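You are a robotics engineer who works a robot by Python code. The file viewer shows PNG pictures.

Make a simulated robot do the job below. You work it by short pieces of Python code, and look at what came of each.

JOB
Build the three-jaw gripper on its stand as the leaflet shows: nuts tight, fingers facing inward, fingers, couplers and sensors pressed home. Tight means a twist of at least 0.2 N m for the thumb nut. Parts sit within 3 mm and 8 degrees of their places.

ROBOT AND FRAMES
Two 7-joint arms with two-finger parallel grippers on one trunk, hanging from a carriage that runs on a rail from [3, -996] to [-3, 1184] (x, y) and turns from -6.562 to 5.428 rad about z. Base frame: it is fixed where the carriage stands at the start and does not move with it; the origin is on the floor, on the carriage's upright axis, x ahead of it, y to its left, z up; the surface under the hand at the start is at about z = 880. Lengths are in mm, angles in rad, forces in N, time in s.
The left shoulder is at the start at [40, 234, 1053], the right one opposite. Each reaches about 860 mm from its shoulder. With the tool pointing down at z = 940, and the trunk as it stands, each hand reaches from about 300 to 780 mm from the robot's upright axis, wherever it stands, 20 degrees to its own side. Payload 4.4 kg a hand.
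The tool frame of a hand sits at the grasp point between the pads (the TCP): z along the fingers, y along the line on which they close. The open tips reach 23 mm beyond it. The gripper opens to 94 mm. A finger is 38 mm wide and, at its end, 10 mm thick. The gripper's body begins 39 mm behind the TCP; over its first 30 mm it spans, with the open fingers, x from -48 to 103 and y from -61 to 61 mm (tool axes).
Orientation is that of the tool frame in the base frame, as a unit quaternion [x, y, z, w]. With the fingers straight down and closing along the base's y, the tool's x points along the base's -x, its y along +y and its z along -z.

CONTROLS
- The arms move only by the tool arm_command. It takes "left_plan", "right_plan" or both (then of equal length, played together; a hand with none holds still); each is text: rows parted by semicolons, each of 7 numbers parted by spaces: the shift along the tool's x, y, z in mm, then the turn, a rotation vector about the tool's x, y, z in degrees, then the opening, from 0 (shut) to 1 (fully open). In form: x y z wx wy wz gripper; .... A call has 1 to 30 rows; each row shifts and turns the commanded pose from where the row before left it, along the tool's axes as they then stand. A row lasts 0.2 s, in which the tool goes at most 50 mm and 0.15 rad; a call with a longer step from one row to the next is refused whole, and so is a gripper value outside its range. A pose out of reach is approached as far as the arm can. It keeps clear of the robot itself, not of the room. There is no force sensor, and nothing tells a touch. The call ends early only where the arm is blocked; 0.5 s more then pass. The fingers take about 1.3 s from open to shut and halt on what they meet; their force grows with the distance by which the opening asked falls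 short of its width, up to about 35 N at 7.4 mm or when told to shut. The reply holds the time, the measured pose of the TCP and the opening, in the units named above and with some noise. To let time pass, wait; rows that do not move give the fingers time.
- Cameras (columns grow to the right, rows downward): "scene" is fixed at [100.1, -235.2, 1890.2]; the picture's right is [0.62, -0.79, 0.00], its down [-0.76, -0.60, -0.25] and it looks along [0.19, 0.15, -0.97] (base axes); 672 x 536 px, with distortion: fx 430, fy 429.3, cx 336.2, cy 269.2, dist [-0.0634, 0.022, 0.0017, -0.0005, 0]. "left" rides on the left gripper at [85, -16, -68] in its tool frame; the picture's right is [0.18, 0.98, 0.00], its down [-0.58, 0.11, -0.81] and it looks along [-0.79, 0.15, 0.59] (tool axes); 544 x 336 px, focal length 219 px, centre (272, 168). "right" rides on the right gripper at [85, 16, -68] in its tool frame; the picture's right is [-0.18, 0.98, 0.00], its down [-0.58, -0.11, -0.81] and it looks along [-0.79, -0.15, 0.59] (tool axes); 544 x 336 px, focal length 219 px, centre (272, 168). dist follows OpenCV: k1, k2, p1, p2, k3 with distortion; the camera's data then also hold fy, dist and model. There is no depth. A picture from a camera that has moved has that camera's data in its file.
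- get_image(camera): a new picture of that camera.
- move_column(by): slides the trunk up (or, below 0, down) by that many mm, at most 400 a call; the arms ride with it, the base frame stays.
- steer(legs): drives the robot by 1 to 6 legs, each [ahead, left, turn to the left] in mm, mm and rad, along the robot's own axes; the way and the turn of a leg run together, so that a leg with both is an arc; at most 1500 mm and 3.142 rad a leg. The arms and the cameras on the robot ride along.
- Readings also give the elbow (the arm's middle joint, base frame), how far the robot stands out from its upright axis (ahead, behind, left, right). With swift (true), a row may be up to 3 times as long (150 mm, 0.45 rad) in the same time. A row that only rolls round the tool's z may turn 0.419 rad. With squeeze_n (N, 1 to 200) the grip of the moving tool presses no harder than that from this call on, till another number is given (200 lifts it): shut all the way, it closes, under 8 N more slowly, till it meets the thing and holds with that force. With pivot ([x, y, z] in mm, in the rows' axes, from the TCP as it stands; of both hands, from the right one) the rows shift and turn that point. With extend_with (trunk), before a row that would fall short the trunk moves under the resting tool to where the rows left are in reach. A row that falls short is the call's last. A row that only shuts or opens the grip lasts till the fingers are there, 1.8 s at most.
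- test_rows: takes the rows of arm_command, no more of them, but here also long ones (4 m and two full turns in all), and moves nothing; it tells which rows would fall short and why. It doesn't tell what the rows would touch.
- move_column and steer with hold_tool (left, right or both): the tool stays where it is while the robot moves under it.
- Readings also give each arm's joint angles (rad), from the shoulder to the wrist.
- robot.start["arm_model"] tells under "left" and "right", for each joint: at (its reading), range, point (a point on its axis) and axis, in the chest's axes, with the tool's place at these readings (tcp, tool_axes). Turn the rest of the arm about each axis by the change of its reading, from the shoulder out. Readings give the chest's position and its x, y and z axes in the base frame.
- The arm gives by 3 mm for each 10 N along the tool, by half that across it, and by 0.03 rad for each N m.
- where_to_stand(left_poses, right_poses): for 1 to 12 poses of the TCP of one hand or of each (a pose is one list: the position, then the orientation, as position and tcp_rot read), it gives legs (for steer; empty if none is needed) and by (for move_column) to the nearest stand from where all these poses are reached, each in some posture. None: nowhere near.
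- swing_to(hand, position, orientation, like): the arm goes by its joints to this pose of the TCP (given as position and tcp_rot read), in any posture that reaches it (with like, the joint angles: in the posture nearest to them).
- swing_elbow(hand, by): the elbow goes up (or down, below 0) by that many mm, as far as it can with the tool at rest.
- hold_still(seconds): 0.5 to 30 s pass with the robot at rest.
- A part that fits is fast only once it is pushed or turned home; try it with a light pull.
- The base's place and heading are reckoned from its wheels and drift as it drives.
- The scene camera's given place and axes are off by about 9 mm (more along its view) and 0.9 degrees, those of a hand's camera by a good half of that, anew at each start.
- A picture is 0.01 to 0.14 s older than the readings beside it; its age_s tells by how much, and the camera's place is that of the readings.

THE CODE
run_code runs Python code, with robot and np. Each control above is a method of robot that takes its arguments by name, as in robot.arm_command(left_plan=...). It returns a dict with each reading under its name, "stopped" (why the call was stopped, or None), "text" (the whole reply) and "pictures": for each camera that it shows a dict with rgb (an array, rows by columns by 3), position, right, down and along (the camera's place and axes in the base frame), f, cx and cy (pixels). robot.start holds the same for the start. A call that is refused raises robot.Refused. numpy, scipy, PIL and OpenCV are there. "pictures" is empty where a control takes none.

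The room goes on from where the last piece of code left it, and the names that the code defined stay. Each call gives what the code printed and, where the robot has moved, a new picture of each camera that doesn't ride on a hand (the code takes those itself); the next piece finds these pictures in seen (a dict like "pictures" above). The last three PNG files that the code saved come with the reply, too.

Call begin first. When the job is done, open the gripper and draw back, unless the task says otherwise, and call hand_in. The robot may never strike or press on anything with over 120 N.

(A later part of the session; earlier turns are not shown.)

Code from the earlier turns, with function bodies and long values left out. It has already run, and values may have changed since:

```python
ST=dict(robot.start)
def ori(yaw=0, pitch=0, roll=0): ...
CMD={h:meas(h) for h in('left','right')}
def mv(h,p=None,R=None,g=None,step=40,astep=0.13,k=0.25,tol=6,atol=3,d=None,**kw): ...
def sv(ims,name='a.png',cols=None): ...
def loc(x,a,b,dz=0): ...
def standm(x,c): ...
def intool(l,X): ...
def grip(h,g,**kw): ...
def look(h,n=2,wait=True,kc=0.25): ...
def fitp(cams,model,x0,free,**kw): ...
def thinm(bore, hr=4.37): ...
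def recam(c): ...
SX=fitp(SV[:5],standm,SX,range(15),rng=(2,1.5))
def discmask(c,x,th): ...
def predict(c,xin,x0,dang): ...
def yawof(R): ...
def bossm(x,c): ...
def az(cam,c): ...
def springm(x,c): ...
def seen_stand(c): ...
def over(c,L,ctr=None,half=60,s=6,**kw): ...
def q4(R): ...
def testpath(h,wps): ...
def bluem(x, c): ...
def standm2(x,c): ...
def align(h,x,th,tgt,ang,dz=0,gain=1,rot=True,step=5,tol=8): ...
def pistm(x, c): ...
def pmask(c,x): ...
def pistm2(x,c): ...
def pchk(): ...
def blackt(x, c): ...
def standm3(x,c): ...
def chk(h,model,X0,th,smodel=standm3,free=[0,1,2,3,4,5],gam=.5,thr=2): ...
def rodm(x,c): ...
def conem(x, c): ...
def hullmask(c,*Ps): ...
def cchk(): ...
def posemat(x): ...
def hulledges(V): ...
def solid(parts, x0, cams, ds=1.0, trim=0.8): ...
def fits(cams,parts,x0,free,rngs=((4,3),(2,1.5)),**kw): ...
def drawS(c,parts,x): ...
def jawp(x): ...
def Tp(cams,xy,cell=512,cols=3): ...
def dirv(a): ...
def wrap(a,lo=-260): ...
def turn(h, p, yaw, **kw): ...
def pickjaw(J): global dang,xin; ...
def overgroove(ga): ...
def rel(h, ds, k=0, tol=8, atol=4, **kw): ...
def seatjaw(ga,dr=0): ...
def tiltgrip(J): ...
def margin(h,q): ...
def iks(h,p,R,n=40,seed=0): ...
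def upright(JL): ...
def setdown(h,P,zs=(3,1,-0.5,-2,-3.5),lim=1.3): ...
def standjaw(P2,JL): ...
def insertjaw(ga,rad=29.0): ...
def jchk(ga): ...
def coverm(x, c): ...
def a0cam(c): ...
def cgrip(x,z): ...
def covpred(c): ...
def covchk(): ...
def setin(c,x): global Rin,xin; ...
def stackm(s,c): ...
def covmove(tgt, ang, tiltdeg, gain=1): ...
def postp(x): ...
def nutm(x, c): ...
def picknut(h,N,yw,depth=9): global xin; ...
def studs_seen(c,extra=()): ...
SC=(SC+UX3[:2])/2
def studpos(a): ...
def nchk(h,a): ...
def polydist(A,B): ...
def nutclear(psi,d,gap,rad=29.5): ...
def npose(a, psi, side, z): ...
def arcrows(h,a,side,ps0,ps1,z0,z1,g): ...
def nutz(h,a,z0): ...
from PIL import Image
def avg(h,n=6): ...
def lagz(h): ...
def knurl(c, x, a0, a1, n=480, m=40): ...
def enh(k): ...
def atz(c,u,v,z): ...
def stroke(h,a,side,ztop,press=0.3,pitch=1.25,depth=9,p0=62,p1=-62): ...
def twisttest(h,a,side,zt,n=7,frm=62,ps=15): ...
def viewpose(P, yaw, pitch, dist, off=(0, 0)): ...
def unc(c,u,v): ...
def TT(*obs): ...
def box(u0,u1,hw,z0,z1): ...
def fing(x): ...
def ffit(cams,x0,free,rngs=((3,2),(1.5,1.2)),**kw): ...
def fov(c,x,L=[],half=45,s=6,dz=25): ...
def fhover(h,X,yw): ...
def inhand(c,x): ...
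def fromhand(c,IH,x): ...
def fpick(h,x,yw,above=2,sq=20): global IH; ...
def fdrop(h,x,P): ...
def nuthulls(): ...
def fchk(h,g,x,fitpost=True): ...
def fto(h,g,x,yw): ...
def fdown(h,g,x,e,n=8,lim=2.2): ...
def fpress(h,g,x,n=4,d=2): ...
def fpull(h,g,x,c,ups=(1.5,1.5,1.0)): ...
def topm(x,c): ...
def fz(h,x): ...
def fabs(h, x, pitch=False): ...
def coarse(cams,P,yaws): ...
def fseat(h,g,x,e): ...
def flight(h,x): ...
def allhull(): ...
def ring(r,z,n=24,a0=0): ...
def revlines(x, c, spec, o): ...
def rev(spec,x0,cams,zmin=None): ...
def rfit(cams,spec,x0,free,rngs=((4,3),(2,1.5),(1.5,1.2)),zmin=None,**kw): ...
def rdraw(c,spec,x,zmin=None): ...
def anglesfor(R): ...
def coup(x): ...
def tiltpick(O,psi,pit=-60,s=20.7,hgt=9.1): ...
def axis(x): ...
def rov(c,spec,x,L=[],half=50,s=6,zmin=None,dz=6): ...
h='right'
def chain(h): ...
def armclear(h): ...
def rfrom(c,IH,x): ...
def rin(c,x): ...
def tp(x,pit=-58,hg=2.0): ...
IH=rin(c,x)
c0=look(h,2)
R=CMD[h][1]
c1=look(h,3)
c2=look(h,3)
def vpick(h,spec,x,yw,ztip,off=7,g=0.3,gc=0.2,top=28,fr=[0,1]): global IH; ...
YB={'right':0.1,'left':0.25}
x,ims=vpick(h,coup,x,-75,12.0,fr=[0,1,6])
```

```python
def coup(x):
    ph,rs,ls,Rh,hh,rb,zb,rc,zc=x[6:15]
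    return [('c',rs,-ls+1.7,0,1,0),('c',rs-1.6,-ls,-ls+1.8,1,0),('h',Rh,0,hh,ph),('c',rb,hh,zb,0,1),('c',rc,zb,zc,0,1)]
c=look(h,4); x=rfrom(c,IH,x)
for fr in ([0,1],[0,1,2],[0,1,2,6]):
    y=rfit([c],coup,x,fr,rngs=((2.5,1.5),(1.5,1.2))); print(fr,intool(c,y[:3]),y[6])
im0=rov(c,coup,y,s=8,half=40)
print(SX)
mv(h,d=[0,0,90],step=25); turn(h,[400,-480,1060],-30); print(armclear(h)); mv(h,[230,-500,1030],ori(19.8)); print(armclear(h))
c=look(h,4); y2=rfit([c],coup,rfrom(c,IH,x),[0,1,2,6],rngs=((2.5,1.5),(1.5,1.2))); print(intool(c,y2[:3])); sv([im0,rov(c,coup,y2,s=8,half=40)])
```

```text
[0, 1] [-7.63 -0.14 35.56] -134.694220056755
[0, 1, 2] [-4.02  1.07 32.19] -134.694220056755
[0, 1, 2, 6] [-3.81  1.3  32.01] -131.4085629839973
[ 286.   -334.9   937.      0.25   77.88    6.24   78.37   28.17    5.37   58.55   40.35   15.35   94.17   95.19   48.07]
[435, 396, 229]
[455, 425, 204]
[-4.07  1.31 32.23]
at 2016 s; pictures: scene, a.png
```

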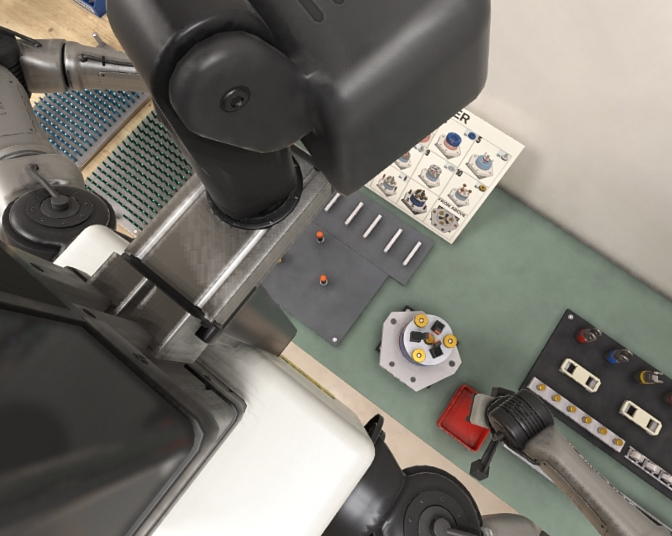

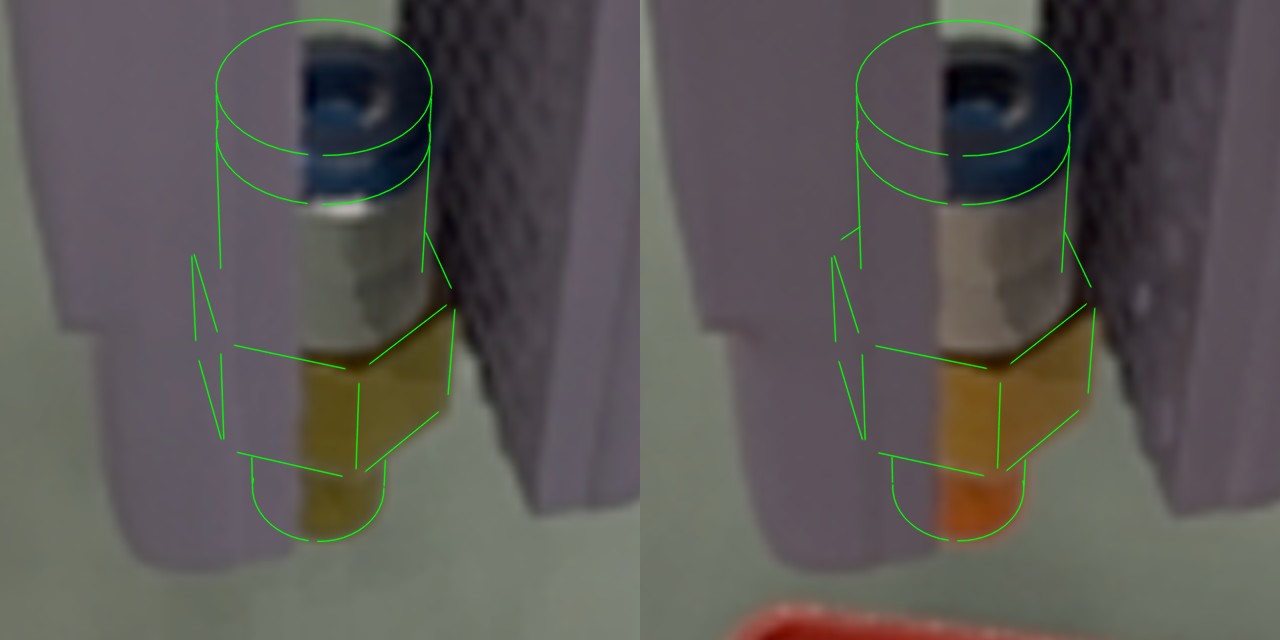

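```python
x=rfit([c],coup,rfrom(c,(np.array([-7.2,0,35.2]),IH[1],IH[2]),x),[0,1],rngs=((2,1.5),(1.5,1.2))); IH=rin(c,x); print(IH[0])
PLACED=[]
def rhull(spec,x,pad=0.8):
    out=[]
    for s in spec(x):
        if s[0] in 'ch': out.append(np.vstack([ring(s[1]+pad,s[2]-pad,16),ring(s[1]+pad,s[3]+pad,16)])@posemat(x).T+x[:3])
    return out
def stackhull(): return [np.vstack([ring(53.5,936.5,32),ring(53.5,1003,32)])+np.r_[SC,0]]+nuthulls()+allhull()
def platefit(c,extra,free=[0,1]):
    cm=hullmask(c,*extra,*stackhull(),*[H for sp,y in PLACED for H in rhull(sp,y)])
    return fitp([cm],standm,SX,free,rng=(3,2,1.5),verbose=False)
def hole(S,k): return {'A':loc(S,-S[6],S[7]),'B':loc(S,-S[6],-S[7]),'L':loc(S,0,S[4]),'R':loc(S,0,-S[4])}[k]
def vchk(h,spec,x,k,ls,fit=True):
    c=look(h,3); x=rfrom(c,IH,x)
    S=platefit(c,rhull(spec,x)); H=hole(S,k)
    if fit: x=rfit([c],spec,x,[0,1],rngs=((1.5,1.2),),zmin=937.3)
    end=x[:3]-ls*axis(x); e=end[:2]-H[:2]
    print('end z %.1f'%(end[2]-937),'in',intool(c,x[:3])[:2],'err',e,'tool',c['R'][:2,:2].T@e,'S',S[:2]-SX[:2],'res',c['tcp']-CMD[h][0],c['gap'])
    return c,x,e,over(c,rdraw(c,spec,x,937.2)+standm(S,c),ctr=H+[0,0,8],half=45,s=7,gam=0.7)
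HB=hole(SX,'B'); HA=hole(SX,'A'); R=ori(19.8); p=HB-R@IH[0]
mv(h,[180,-450,1020],R); print(armclear(h)); mv(h,p+[-15,-10,48],R,step=25); print(armclear(h)); mv(h,p+[0,0,14.2+9],R,step=10); print(armclear(h),ST['right_joint angles'])
c,x,e,im=vchk(h,coup,x,'B',14.2); sv([im]); Image.fromarray(over(c,standm(platefit(c,rhull(coup,x)),c),ctr=[272,168],half=(272,168),s=2)).save('b.png')
```

```text
[-6.29  0.67 35.2 ]
[442, 387, 183]
[395, 307, 148]
[376, 282, 118] [0.92, 0.955, -2.051, 2.339, -2.609, 1.225, -1.817]
end z 9.1 in [-6.04  1.12] err [0.92 0.95] tool [-1.19  0.58] S [-1.28  0.14] res [0.16 0.41 0.28] 13.1
at 2020 s; pictures: scene, a.png, b.png
```

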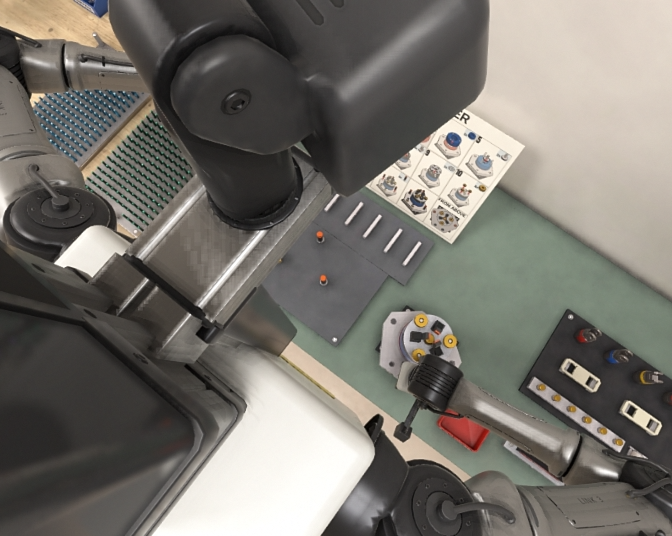

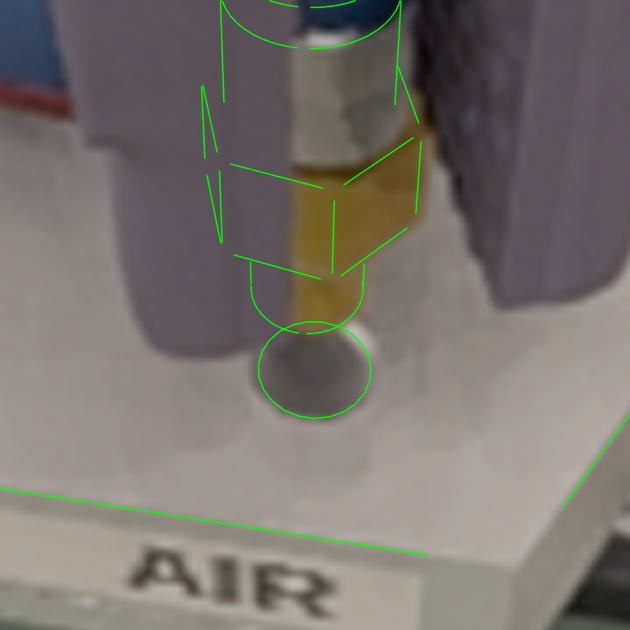

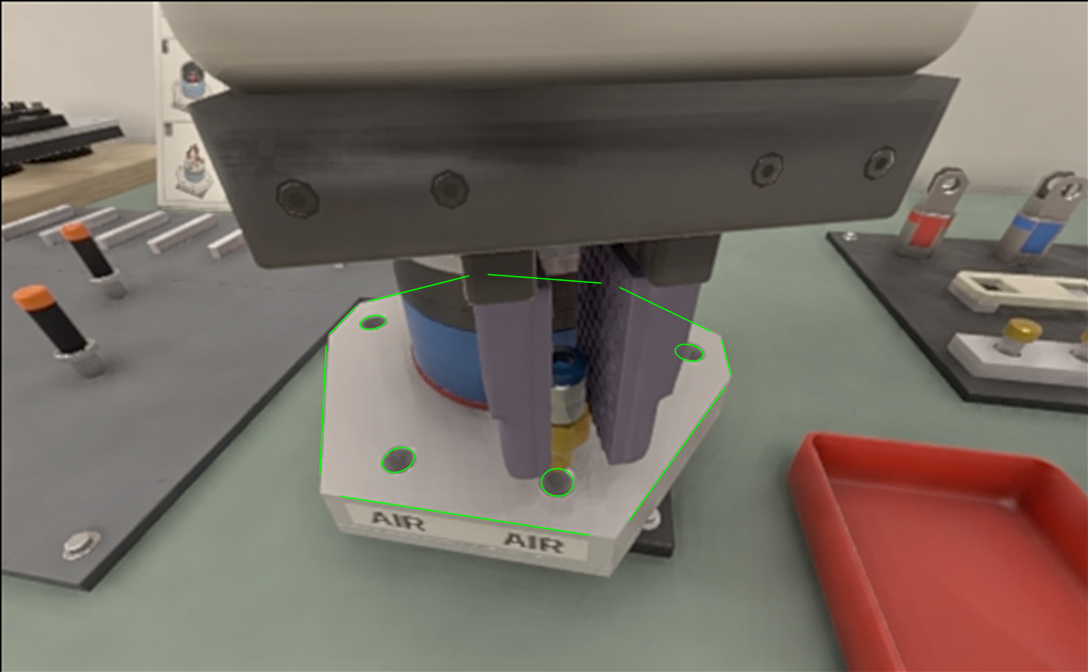

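```python
IH=(np.array([-6.9,0.05,35.2]),IH[1],IH[2])
c,x,e,im0=vchk(h,coup,x,'B',14.2,fit=False)
mv(h,d=[-e[0]*.9,-e[1]*.9,-6.5],k=0,step=4); c,x,e,im1=vchk(h,coup,x,'B',14.2,fit=False)
sv([im0,im1])
```

```text
end z 9.1 in [-6.9   0.05] err [2.06 0.14] tool [-1.98 -0.58] S [-1.25  0.2 ] res [0.15 0.38 0.31] 13.1
end z 2.4 in [-6.9   0.05] err [0.45 0.4 ] tool [-0.56  0.22] S [-1.21 -0.58] res [ 0.45 -0.02  0.14] 13.1
at 2022 s; pictures: scene, a.png
```

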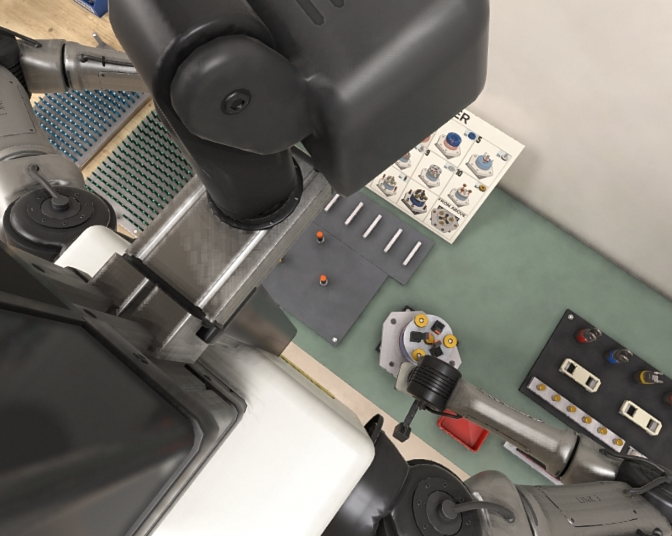

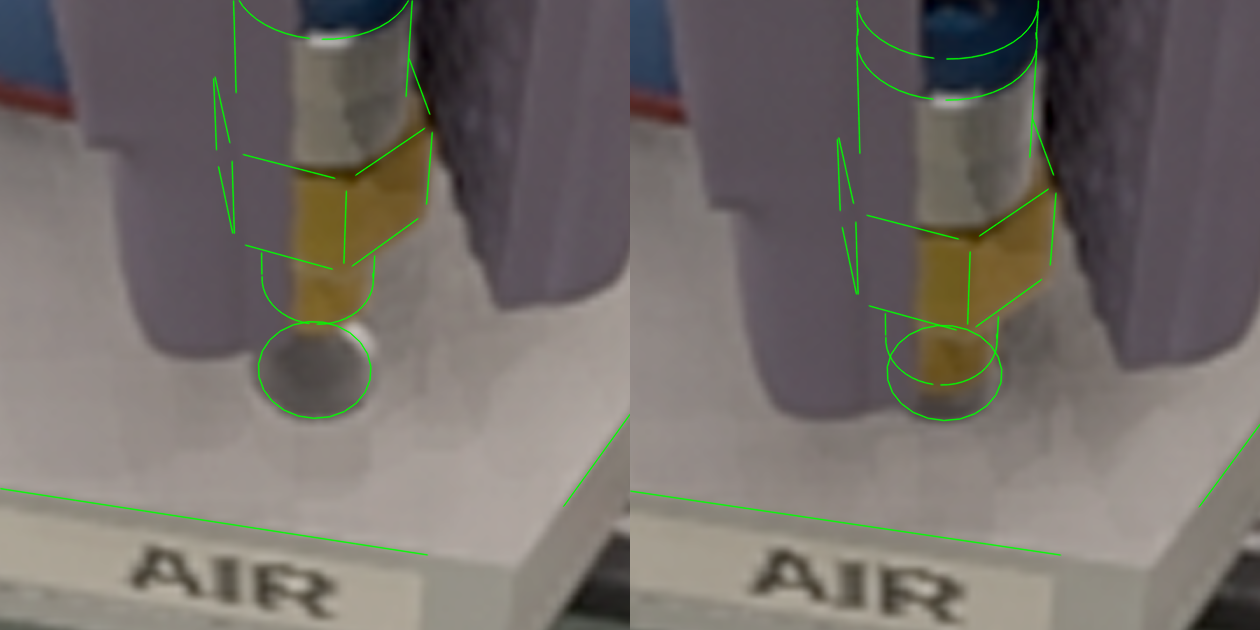

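```python
def vz(h,spec,x,k):
    c=look(h,3); x=rfrom(c,IH,x); S=platefit(c,rhull(spec,x),[0,1,2]); H=hole(S,k)
    print('cmd %.1f'%(CMD[h][0][2]-IH[0][2]-937),'meas %.2f'%(x[2]-937),'rel %.2f'%(x[2]-S[2]),'err',x[:2]-H[:2],'res',c['tcp']-CMD[h][0],c['gap'])
    return c,x,S,over(c,rdraw(c,spec,x,S[2]+.2)+standm(S,c),ctr=H+[0,0,8],half=40,s=4,gam=0.7)
mv(h,d=-0.4*R[:,1],k=0); ims=[]
for i in range(10):
    mv(h,d=[0,0,-2],k=0,step=3,tol=9); c,x,S,im=vz(h,coup,x,'B'); ims.append(im)
    if c['tcp'][2]-CMD[h][0][2]>2.3: break
sv(ims,cols=5)
```

```text
cmd 14.5 meas 14.84 rel 15.19 err [0.39 0.31] res [0.14 0.04 0.34] 13.1
cmd 12.5 meas 12.64 rel 13.12 err [0.35 0.27] res [0.37 0.75 0.14] 13.1
cmd 10.5 meas 10.93 rel 11.36 err [0.96 0.31] res [0.89 0.43 0.43] 13.1
cmd 8.5 meas 9.32 rel 9.06 err [1.51 0.33] res [0.89 0.29 0.78] 13.1
cmd 6.5 meas 6.50 rel 6.94 err [1.41 0.08] res [ 1.01  0.2  -0.03] 13.1
cmd 4.5 meas 5.60 rel 5.40 err [1.4 0.2] res [1.39 0.25 1.08] 13.1
cmd 2.5 meas 2.68 rel 3.30 err [1.55 0.1 ] res [1.52 0.73 0.15] 13.1
cmd 0.5 meas 1.28 rel 1.41 err [1.48 0.26] res [ 1.04 -0.24  0.75] 13.1
cmd -1.5 meas -0.79 rel -0.26 err [1.5 0.4] res [1.19 0.48 0.65] 13.1
cmd -3.5 meas -0.42 rel -0.28 err [1.73 0.44] res [2.1 0.7 3. ] 13.1
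at 2032 s; pictures: scene, a.png
```

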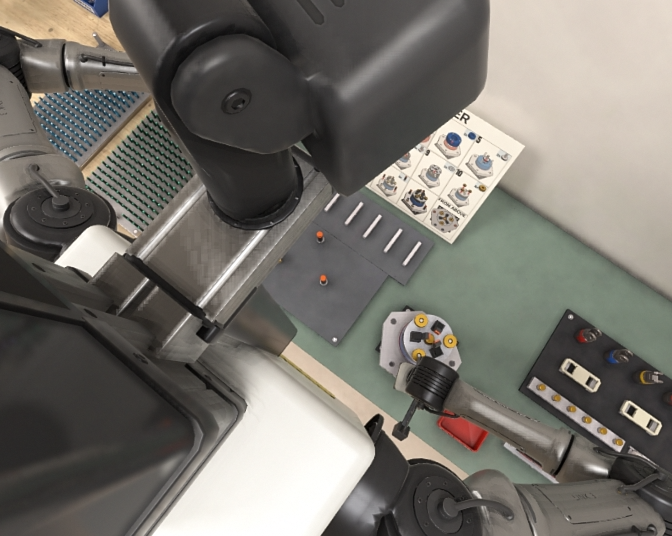

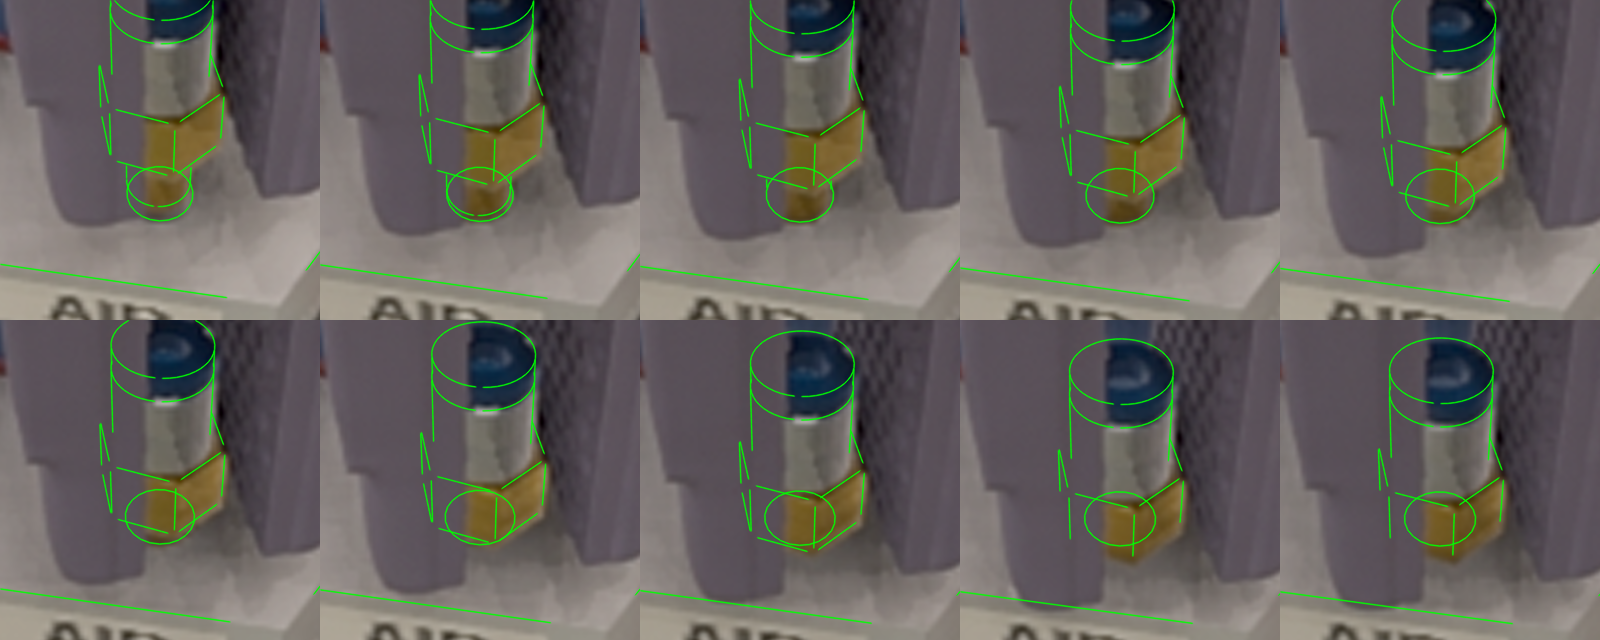

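```python
def vabs(h,spec,x,k):
    c=look(h,3); S=platefit(c,rhull(spec,x,2),[0,1,2]); y=x.copy(); y[:3]=hole(S,k); y[4:6]=0
    y2=rfit([c],spec,y,[2],rngs=((3,2),(1.5,1.2)),zmin=S[2]+.3)
    print('tcp over plate %.1f'%(c['tcp'][2]-S[2]),'part over plate %.2f'%(y2[2]-S[2]),'gap',c['gap'],'res',c['tcp']-CMD[h][0])
    return c,y,over(c,rdraw(c,spec,y)+standm(S,c)[4:],ctr=y[:3]+[0,0,14],half=45,s=6,gam=0.7)
def vpress(h,spec,x,k,g=0.2):
    c=look(h); r=c['tcp'][2]-CMD[h][0][2]
    while r<9.5:
        mv(h,d=[0,0,-2.5],k=0,step=2,tol=20); c,x,S,im=vz(h,spec,x,k); r=c['tcp'][2]-CMD[h][0][2]
        if x[2]-S[2]<-3: break
    mv(h,d=[0,0,r-1.5],k=0,step=2,tol=20); c,x,S,im=vz(h,spec,x,k); return x
def vpull(h,spec,x,k,g=0.2):
    grip(h,g); mv(h,d=[0,0,1.5],k=0); c,y,im0=vabs(h,spec,x,k)
    print(grip(h,0,squeeze_n=2)); c,y,im1=vabs(h,spec,y,k)
    mv(h,d=[0,0,6],k=0,step=1.5); c,y,im2=vabs(h,spec,y,k); sv([im0,im1,im2]); return y
x=vpress(h,coup,x,'B'); y=vpull(h,coup,x,'B',0.185)
```

```text
cmd -6.0 meas -0.46 rel -0.40 err [1.96 0.75] res [2.36 0.85 5.46] 13.1
cmd -8.5 meas -0.51 rel -0.39 err [1.94 0.78] res [2.16 0.93 7.91] 13.1
cmd -11.0 meas -0.51 rel -0.38 err [1.88 0.83] res [ 2.34  1.02 10.41] 13.1
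cmd -2.1 meas -0.62 rel -0.41 err [1.7  0.79] res [2.32 0.89 1.39] 13.1
tcp over plate 35.1 part over plate -0.14 gap 16.9 res [0.41 0.02 0.76]
13.4
tcp over plate 35.1 part over plate 0.84 gap 14.0 res [0.66 0.2  0.84]
tcp over plate 41.4 part over plate -3.04 gap 14.0 res [ 0.33 -0.33  0.34]
at 2043 s; pictures: scene, a.png
```

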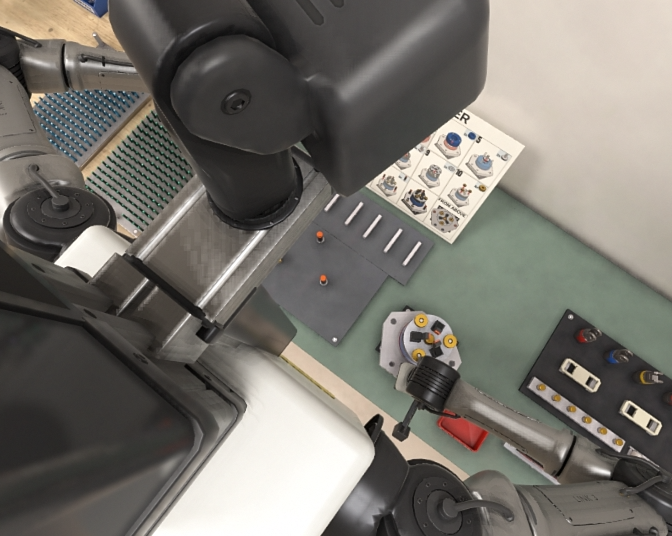

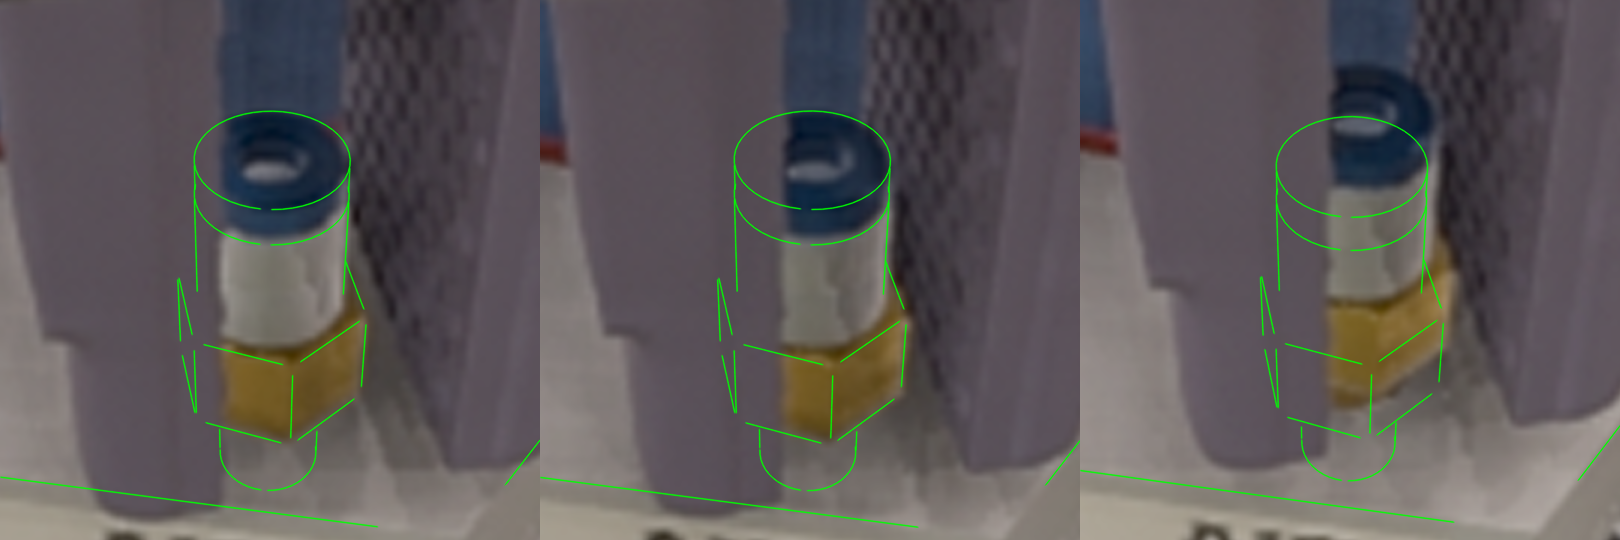

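```python
print(grip(h,0,squeeze_n=200)); c=look(h,3); S=platefit(c,rhull(coup,rfrom(c,IH,x),2),[0,1,2])
y=rfrom(c,IH,x); y[:2]=hole(S,'B')[:2]; print(intool(c,y[:3])); y=rfit([c],coup,y,[2],rngs=((3,2),(1.5,1.2)),zmin=938); IH=rin(c,y); print(IH[0]); im0=rov(c,coup,y); x=y
for dz in (-2,-1,-1,-1,-1,-1,-1,-1,-1,-2,-2,-2,-2): mv(h,d=[0,0,dz],k=0,tol=20); c,x,S,im=vz(h,coup,x,'B')
sv([im0,rov(c,coup,x)])
```

```text
13.1
[-6.41  0.79 35.2 ]
[-6.41  0.79 35.36]
cmd 3.2 meas 2.88 rel 3.82 err [-0.2   0.12] res [ 0.28 -0.07 -0.39] 13.0
cmd 2.2 meas 2.83 rel 2.64 err [-0.03  0.1 ] res [0.5  0.36 0.56] 13.0
cmd 1.2 meas 1.16 rel 1.63 err [-0.17  0.24] res [ 0.27  0.01 -0.11] 13.0
cmd 0.2 meas 0.07 rel 0.08 err [-0.04  0.67] res [ 0.62  0.61 -0.19] 13.0
cmd -0.8 meas -0.18 rel 0.09 err [0.01 0.63] res [0.63 0.61 0.54] 13.0
cmd -1.8 meas -0.48 rel 0.08 err [0.05 0.66] res [0.69 0.59 1.25] 13.0
cmd -2.8 meas -0.05 rel 0.19 err [0.04 0.71] res [0.65 1.22 2.67] 13.0
cmd -3.8 meas -0.13 rel 0.16 err [-0.01  0.71] res [0.63 1.14 3.6 ] 13.0
cmd -4.8 meas -0.20 rel 0.15 err [0.02 0.73] res [0.48 1.22 4.53] 13.0
cmd -6.8 meas -0.68 rel 0.10 err [-0.   0.8] res [0.91 0.72 6.03] 13.0
cmd -8.8 meas -0.69 rel 0.05 err [-0.08  0.85] res [0.91 0.67 8.01] 13.0
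cmd -10.8 meas -0.11 rel -0.27 err [-0.11  0.89] res [ 1.25  0.73 10.57] 13.0
cmd -12.8 meas -1.01 rel -0.43 err [0.13 0.83] res [ 0.49  0.67 11.68] 13.0
at 2056 s; pictures: scene, a.png
```

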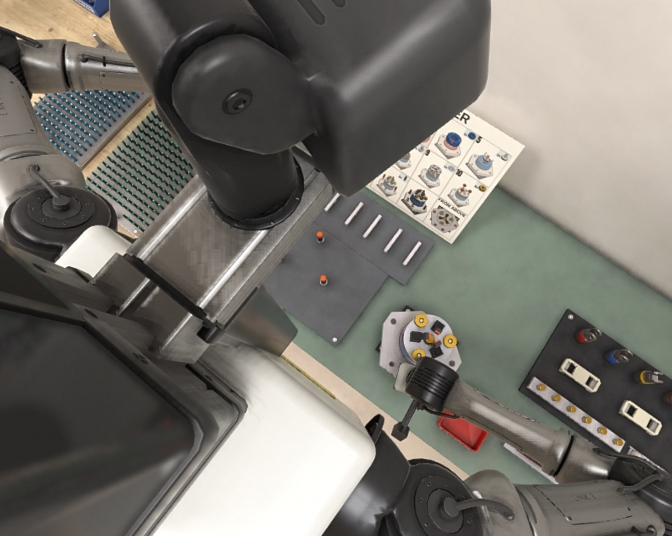

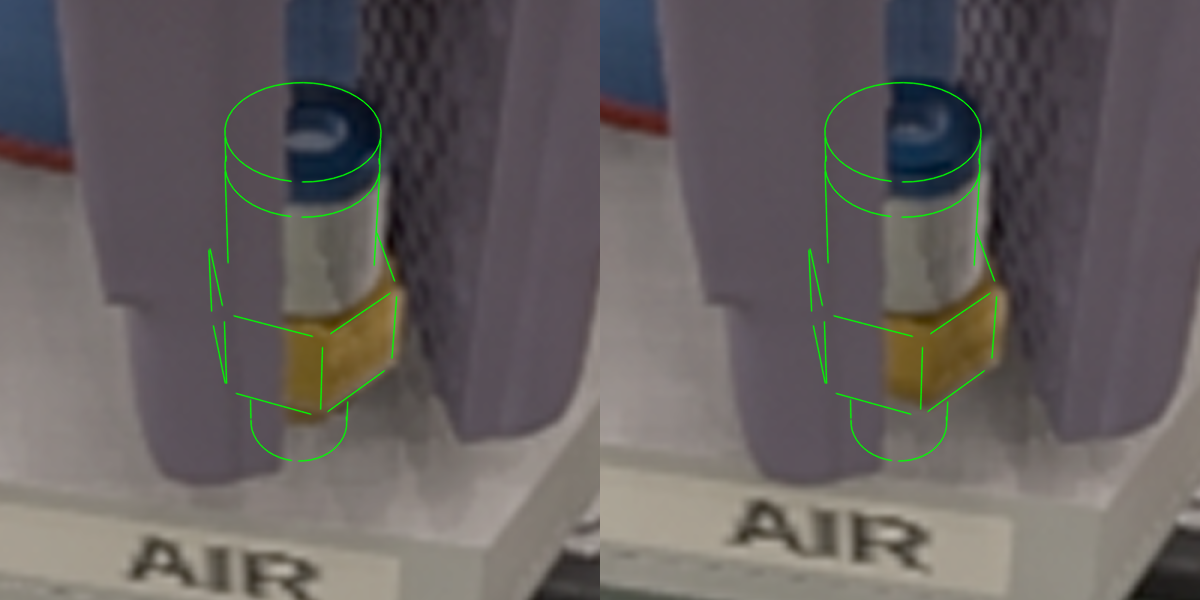

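```python
for dz in (4,4,2,1,0.5): mv(h,d=[0,0,dz],k=0,tol=20,step=2); c,x,S,im=vz(h,coup,x,'B')
for i in range(9):
    mv(h,d=[0,0,0.5],k=0,tol=20); c,x,S,im=vz(h,coup,x,'B')
    if x[2]-S[2]>1.8: break
```

```text
cmd -8.8 meas -1.02 rel -0.43 err [0.14 0.82] res [0.48 0.66 7.66] 13.0
cmd -4.8 meas -1.05 rel -0.48 err [0.14 0.77] res [0.45 0.57 3.63] 13.0
cmd -2.8 meas -1.28 rel -0.45 err [0.18 0.76] res [0.77 0.22 1.4 ] 13.0
cmd -1.8 meas -1.04 rel -0.40 err [0.18 0.78] res [0.74 0.26 0.65] 13.0
cmd -1.3 meas -0.91 rel -0.38 err [0.14 0.77] res [0.74 0.26 0.27] 13.0
cmd -0.8 meas -0.64 rel -0.10 err [0.39 0.53] res [0.86 0.11 0.08] 13.0
cmd -0.3 meas -0.62 rel -0.06 err [0.15 0.62] res [ 0.86  0.18 -0.38] 13.0
cmd 0.2 meas 0.62 rel 0.97 err [-0.05  0.55] res [0.37 0.18 0.34] 13.0
cmd 0.7 meas 0.72 rel 0.94 err [-0.07  0.53] res [ 0.34  0.18 -0.06] 13.0
cmd 1.2 meas 1.06 rel 1.55 err [0.27 0.48] res [ 0.74 -0.16 -0.21] 13.0
cmd 1.7 meas 1.19 rel 1.53 err [0.34 0.47] res [ 0.74 -0.16 -0.59] 13.0
cmd 2.2 meas 1.99 rel 2.43 err [0.21 0.46] res [ 1.26 -0.08 -0.28] 13.0
at 2067 s; pictures: scene
```

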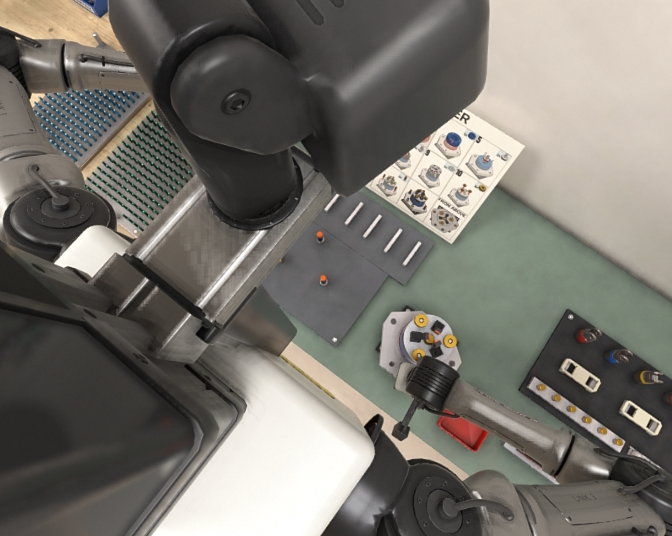

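```python
for dz in (-2,-3,-3,-3,-2,-2,-2,-2,-2):
    mv(h,d=[0,0,dz],k=0,tol=26,step=2); c,x,S,im=vz(h,coup,x,'B')
    if c['tcp'][2]-CMD[h][0][2]>18: break
y=x.copy(); y[:3]=hole(S,'B'); y[4:6]=0
sv([over(c,rdraw(c,coup,y,S[2]-.1)+standm(S,c)[4:],ctr=y[:3]+[0,0,10],half=40,s=8),over(c,[],ctr=y[:3]+[0,0,10],half=40,s=8)])
```

```text
cmd 0.2 meas -0.13 rel 0.82 err [0.2 0.5] res [ 0.86 -0.11 -0.4 ] 13.0
cmd -2.8 meas -0.65 rel -0.54 err [0.16 0.66] res [1.63 0.54 2.04] 13.0
cmd -5.8 meas -0.34 rel -0.45 err [0.47 0.87] res [1.3  0.65 5.34] 13.0
cmd -8.8 meas -0.43 rel -0.51 err [0.33 1.  ] res [0.99 1.   8.25] 13.0
cmd -10.8 meas -0.46 rel -0.54 err [0.06 1.02] res [ 1.01  0.99 10.23] 13.0
cmd -12.8 meas -0.40 rel -0.51 err [0.42 1.08] res [ 1.07  1.1  12.28] 13.0
cmd -14.8 meas -0.44 rel -0.53 err [0.39 1.1 ] res [ 1.26  1.14 14.23] 13.0
cmd -16.8 meas -0.97 rel -1.01 err [0.86 1.17] res [ 1.71  1.25 15.65] 13.0
cmd -18.8 meas -0.92 rel -1.06 err [1.36 1.55] res [ 1.69  1.14 17.66] 13.0
at 2076 s; pictures: scene, a.png
```

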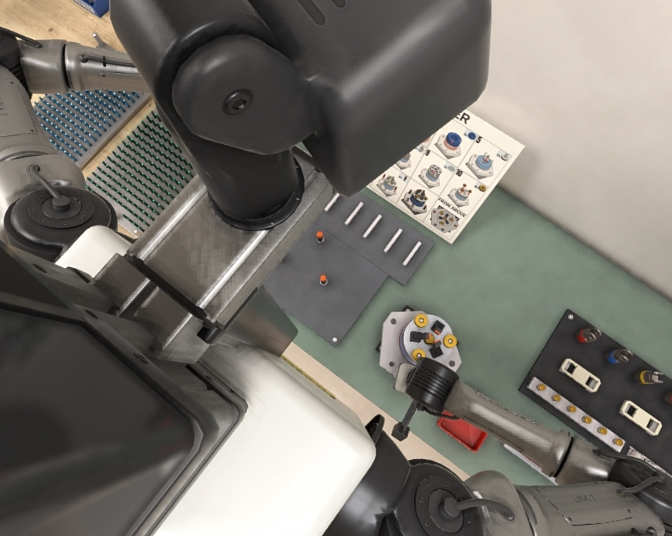

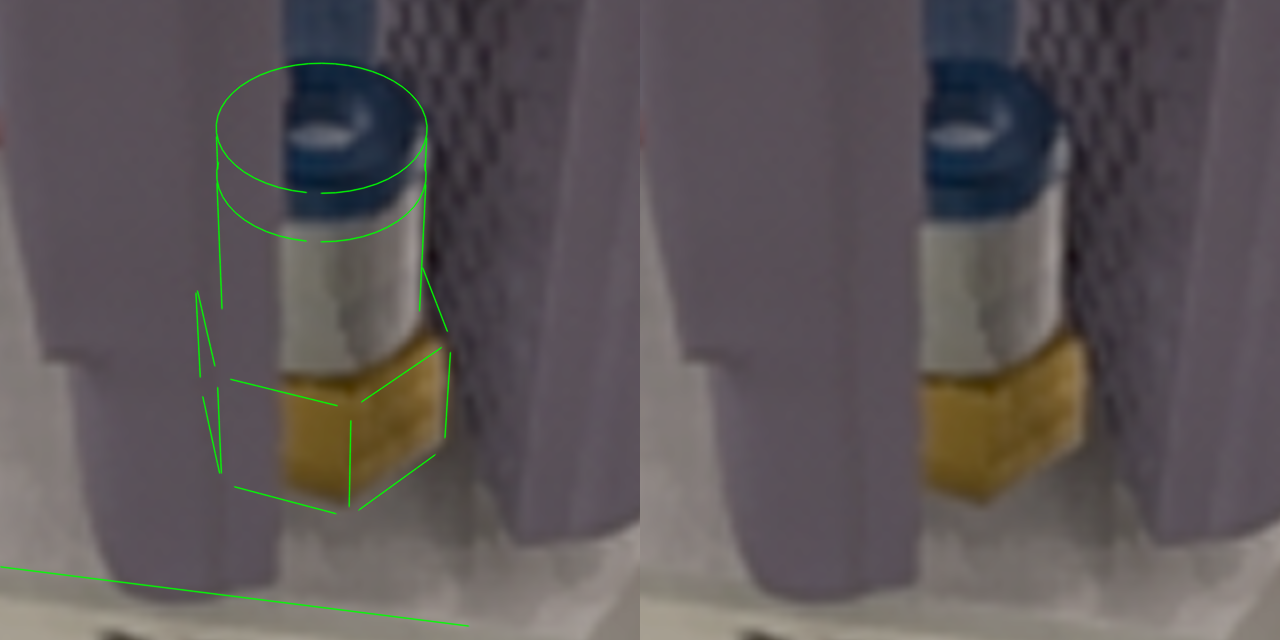

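```python
mv(h,d=[0,0,15.5],k=0,tol=26,step=3); c,x,S,im=vz(h,coup,x,'B'); grip(h,0.185); mv(h,d=[0,0,2],k=0); grip(h,0.7); VB=[look(h,4)]
mv(h,d=[0,0,26],k=0.3,step=8); VB.append(look(h,4))
for yw,p in ((20,[170,-375,1000]),(-35,[175,-375,1000]),(-55,[180,-385,1010]),(55,[172,-360,1000])):
    mv(h,p,ori(yw),step=15); VB.append(look(h,4)); print(armclear(h))
mv(h,[172,-375,1005],ori(20))
def align(cs,extra):
    out=[]
    for c in cs:
        S=platefit(c,extra,[0,1,2]); d=S[:3]-SX[:3]; print(d); out.append(dict(c,position=c['position']-d,tcp=c['tcp']-d))
    return out
y=x.copy(); y[:3]=hole(SX,'B'); y[4:6]=0; VB2=align(VB,rhull(coup,y,2))
y1=rfit(VB2,coup,y,[0,1,2,6],rngs=((3,2),(1.5,1.2)),zmin=937.3); print(y1[:3]-hole(SX,'B'),y1[6])
y2=rfit(VB2,coup,y1,[0,1,2,4,5,6],rngs=((1.5,1.2),),zmin=937.3); print(y2[:3]-hole(SX,'B'),y2[4:7])
sv([over(c,rdraw(c,coup,y1,937)+standm(SX,c),ctr=y[:3]+[0,0,10],half=36,s=7) for c in VB2],cols=3)
```

```text
cmd -3.3 meas -0.85 rel -0.69 err [0.27 0.85] res [1.61 0.28 2.32] 13.0
[387, 298, 144]
[391, 300, 140]
[403, 317, 148]
[371, 277, 138]
[-0.67 -0.12 -0.17]
[-0.47  0.43 -0.55]
[-6.06  1.78  4.58]
[-1.32 -0.11  0.45]
[ 3.85e+08 -7.06e+08 -1.30e+09]
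[-0.79 -0.38  0.09]
[0.41 0.01 0.38] -38.294167542564324
[ 0.25 -0.07  0.3 ] [ -0.2    0.8  -38.58]
at 2094 s; pictures: scene, a.png
```

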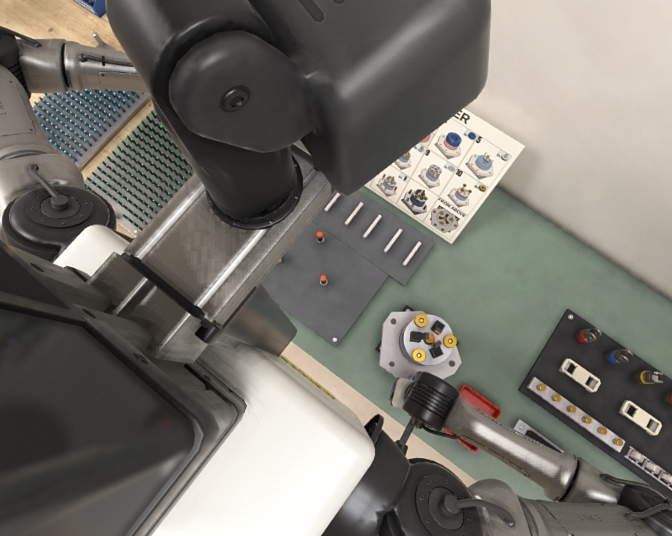

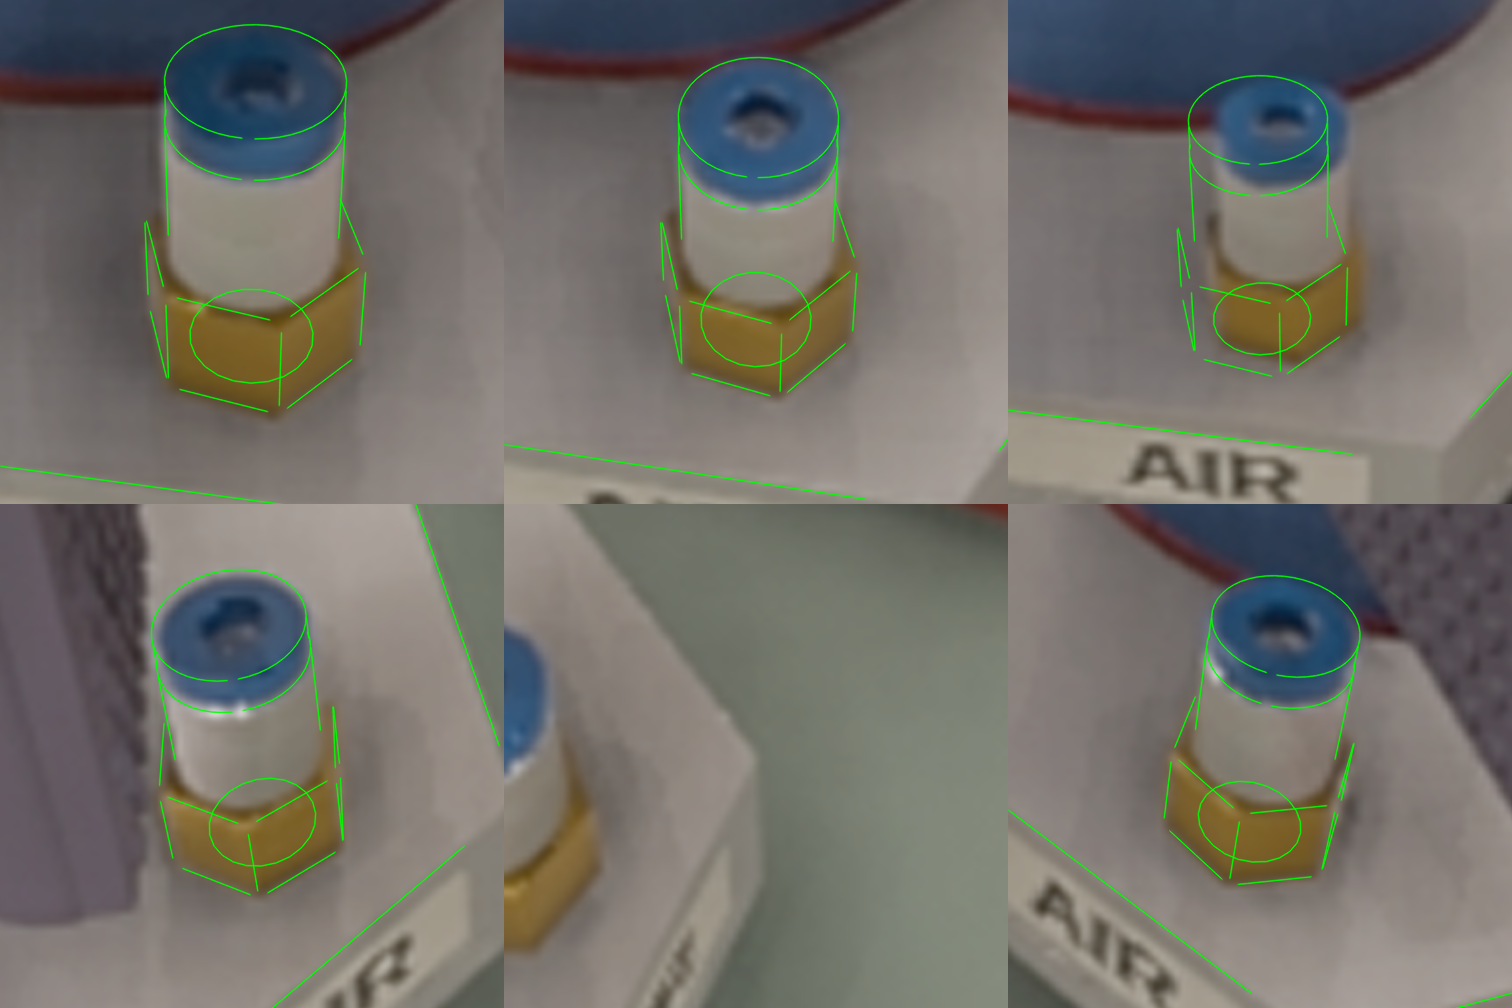

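```python
def vcentre(h,spec,y,k,yw,ztip,off=7,g=0.3,top=28):
    R=ori(yw); H=hole(SX,k); P=np.r_[H[:2]+off*R[:2,0],937+ztip+23]
    mv(h,np.r_[P[:2],max(CMD[h][0][2],937+top+30)],R,g=g,step=15); mv(h,P,R,step=6)
    for i in range(4):
        c=look(h,3); S=platefit(c,rhull(spec,y,2),[0,1]); y0=y.copy(); y0[:3]=hole(S,k); y0[4:6]=0
        y1=rfit([c],spec,y0,[0,1],rngs=((2,1.5),(1.5,1.2)),zmin=937.3); t=intool(c,y1[:3]); print('in tool',t,y1[:2]-y0[:2])
        if abs(t[1]-YB[h])<0.35: break
        mv(h,d=R[:,1]*(t[1]-YB[h])*.8,k=0)
    return y1
def vtry(h,spec,y,k,gc,sq=1,up=5):
    grip(h,gc); c0=look(h,3); print('gap',grip(h,0,squeeze_n=sq)); c1=look(h,3); mv(h,d=[0,0,up],k=0,step=1); c2=look(h,3); ims=[]
    for c in (c0,c1,c2):
        S=platefit(c,rhull(spec,y,2),[0,1,2]); y0=y.copy(); y0[:3]=hole(S,k); y0[4:6]=0; print('tcp over plate %.1f'%(c['tcp'][2]-S[2]),c['gap'],c['tcp']-CMD[h][0] if c is c2 else '')
        ims.append(over(c,rdraw(c,spec,y0,S[2]-.1)+standm(S,c)[4:],ctr=y0[:3]+[0,0,14],half=45,s=6))
    sv(ims)
CB=y1.copy(); y=vcentre(h,coup,CB,'B',19.8,13.5); vtry(h,coup,y,'B',0.18)
```

```text
in tool [-8.49  0.19 36.79] [1.39 0.49]
gap 13.3
tcp over plate 36.3 17.4 
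tcp over plate 36.4 13.2 
tcp over plate 40.9 13.8 [ 0.24  0.49 -0.1 ]
at 2102 s; pictures: scene, a.png
```

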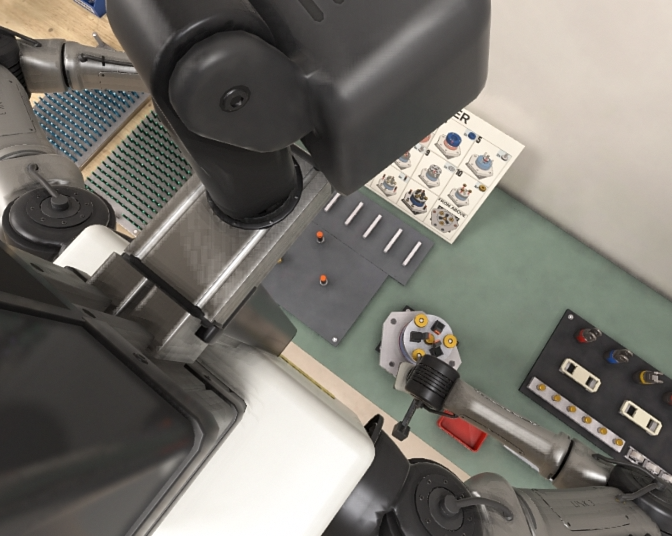

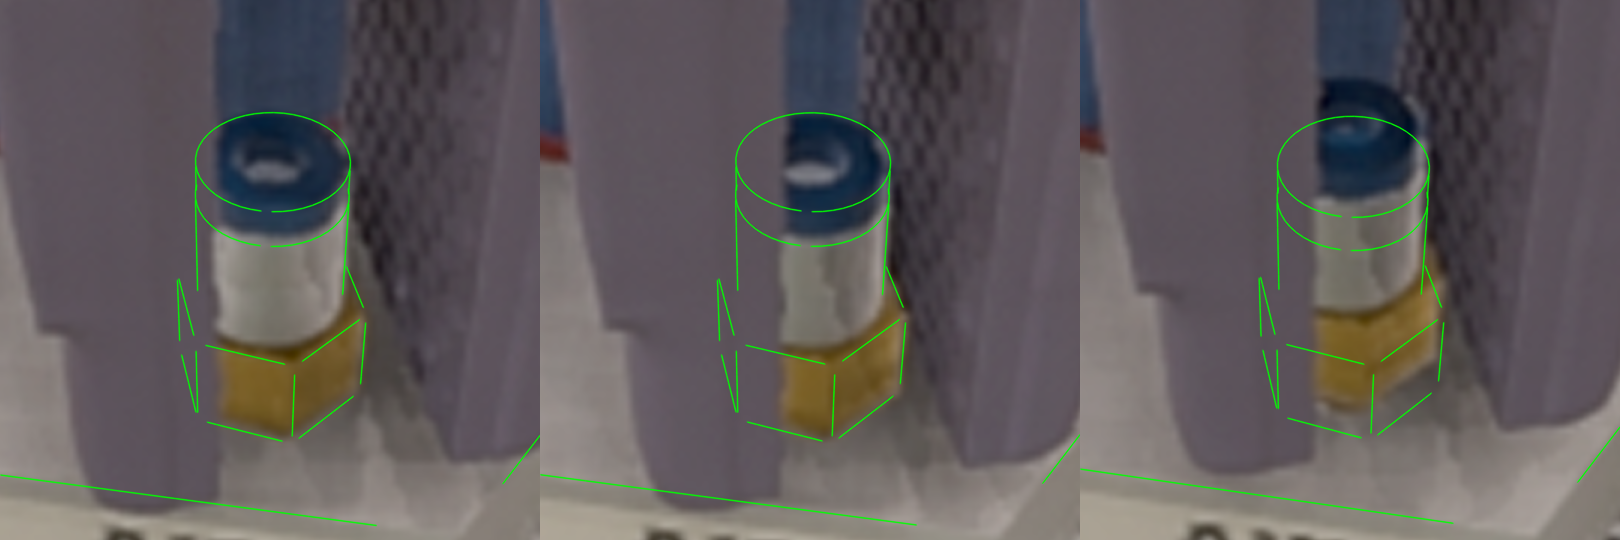

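```python
def toppress(h,k,yw,top,off=5,F=10.5,spec=None,y=None):
    R=ori(yw); H=hole(SX,k); P=np.r_[H[:2]+off*R[:2,0],937+top+23]
    mv(h,np.r_[CMD[h][0][:2],max(CMD[h][0][2],P[2]+6)],step=6,k=0.3); grip(h,0,squeeze_n=200); mv(h,P+[0,0,4],R,step=6,k=0.3); ims=[]
    for i in range(14):
        mv(h,d=[0,0,-2],k=0,step=2,tol=26); c=look(h,3); S=platefit(c,rhull(spec,y,2),[0,1,2]); r=c['tcp']-CMD[h][0]
        print('tips over plate: cmd %.1f rel %.2f'%(CMD[h][0][2]-23-937,c['tcp'][2]-23-S[2]),'hole in tool',intool(c,hole(S,k))[:2],'res',r)
        if r[2]>F: break
    im=over(c,standm(S,c),ctr=H+[0,0,14],half=45,s=6)
    mv(h,d=[0,0,r[2]+6],k=0,step=3,tol=26); return im
mv(h,d=[0,0,-5.3],k=0,step=2); grip(h,0.3,squeeze_n=200)
im=toppress(h,'B',19.8,28,spec=coup,y=CB); sv([im])
```

```text
tips over plate: cmd 29.8 rel 30.00 hole in tool [-4.25  0.02] res [0.04 0.2  0.05]
tips over plate: cmd 27.8 rel 27.74 hole in tool [-4.19 -0.01] res [ 0.56 -0.23 -0.14]
tips over plate: cmd 25.8 rel 27.73 hole in tool [-4.15 -0.05] res [ 0.45 -0.19  1.31]
tips over plate: cmd 23.8 rel 27.69 hole in tool [-4.19 -0.06] res [ 0.78 -0.28  3.79]
tips over plate: cmd 21.8 rel 27.66 hole in tool [-4.14 -0.03] res [ 0.6  -0.16  5.75]
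tips over plate: cmd 19.8 rel 27.59 hole in tool [-4.04 -0.05] res [ 0.38 -0.65  8.21]
tips over plate: cmd 17.8 rel 27.53 hole in tool [-3.96  0.09] res [ 0.66 -0.35 10.41]
tips over plate: cmd 15.8 rel 27.61 hole in tool [-4.03 -0.01] res [ 0.64 -0.3  12.43]
at 2116 s; pictures: scene, a.png
```

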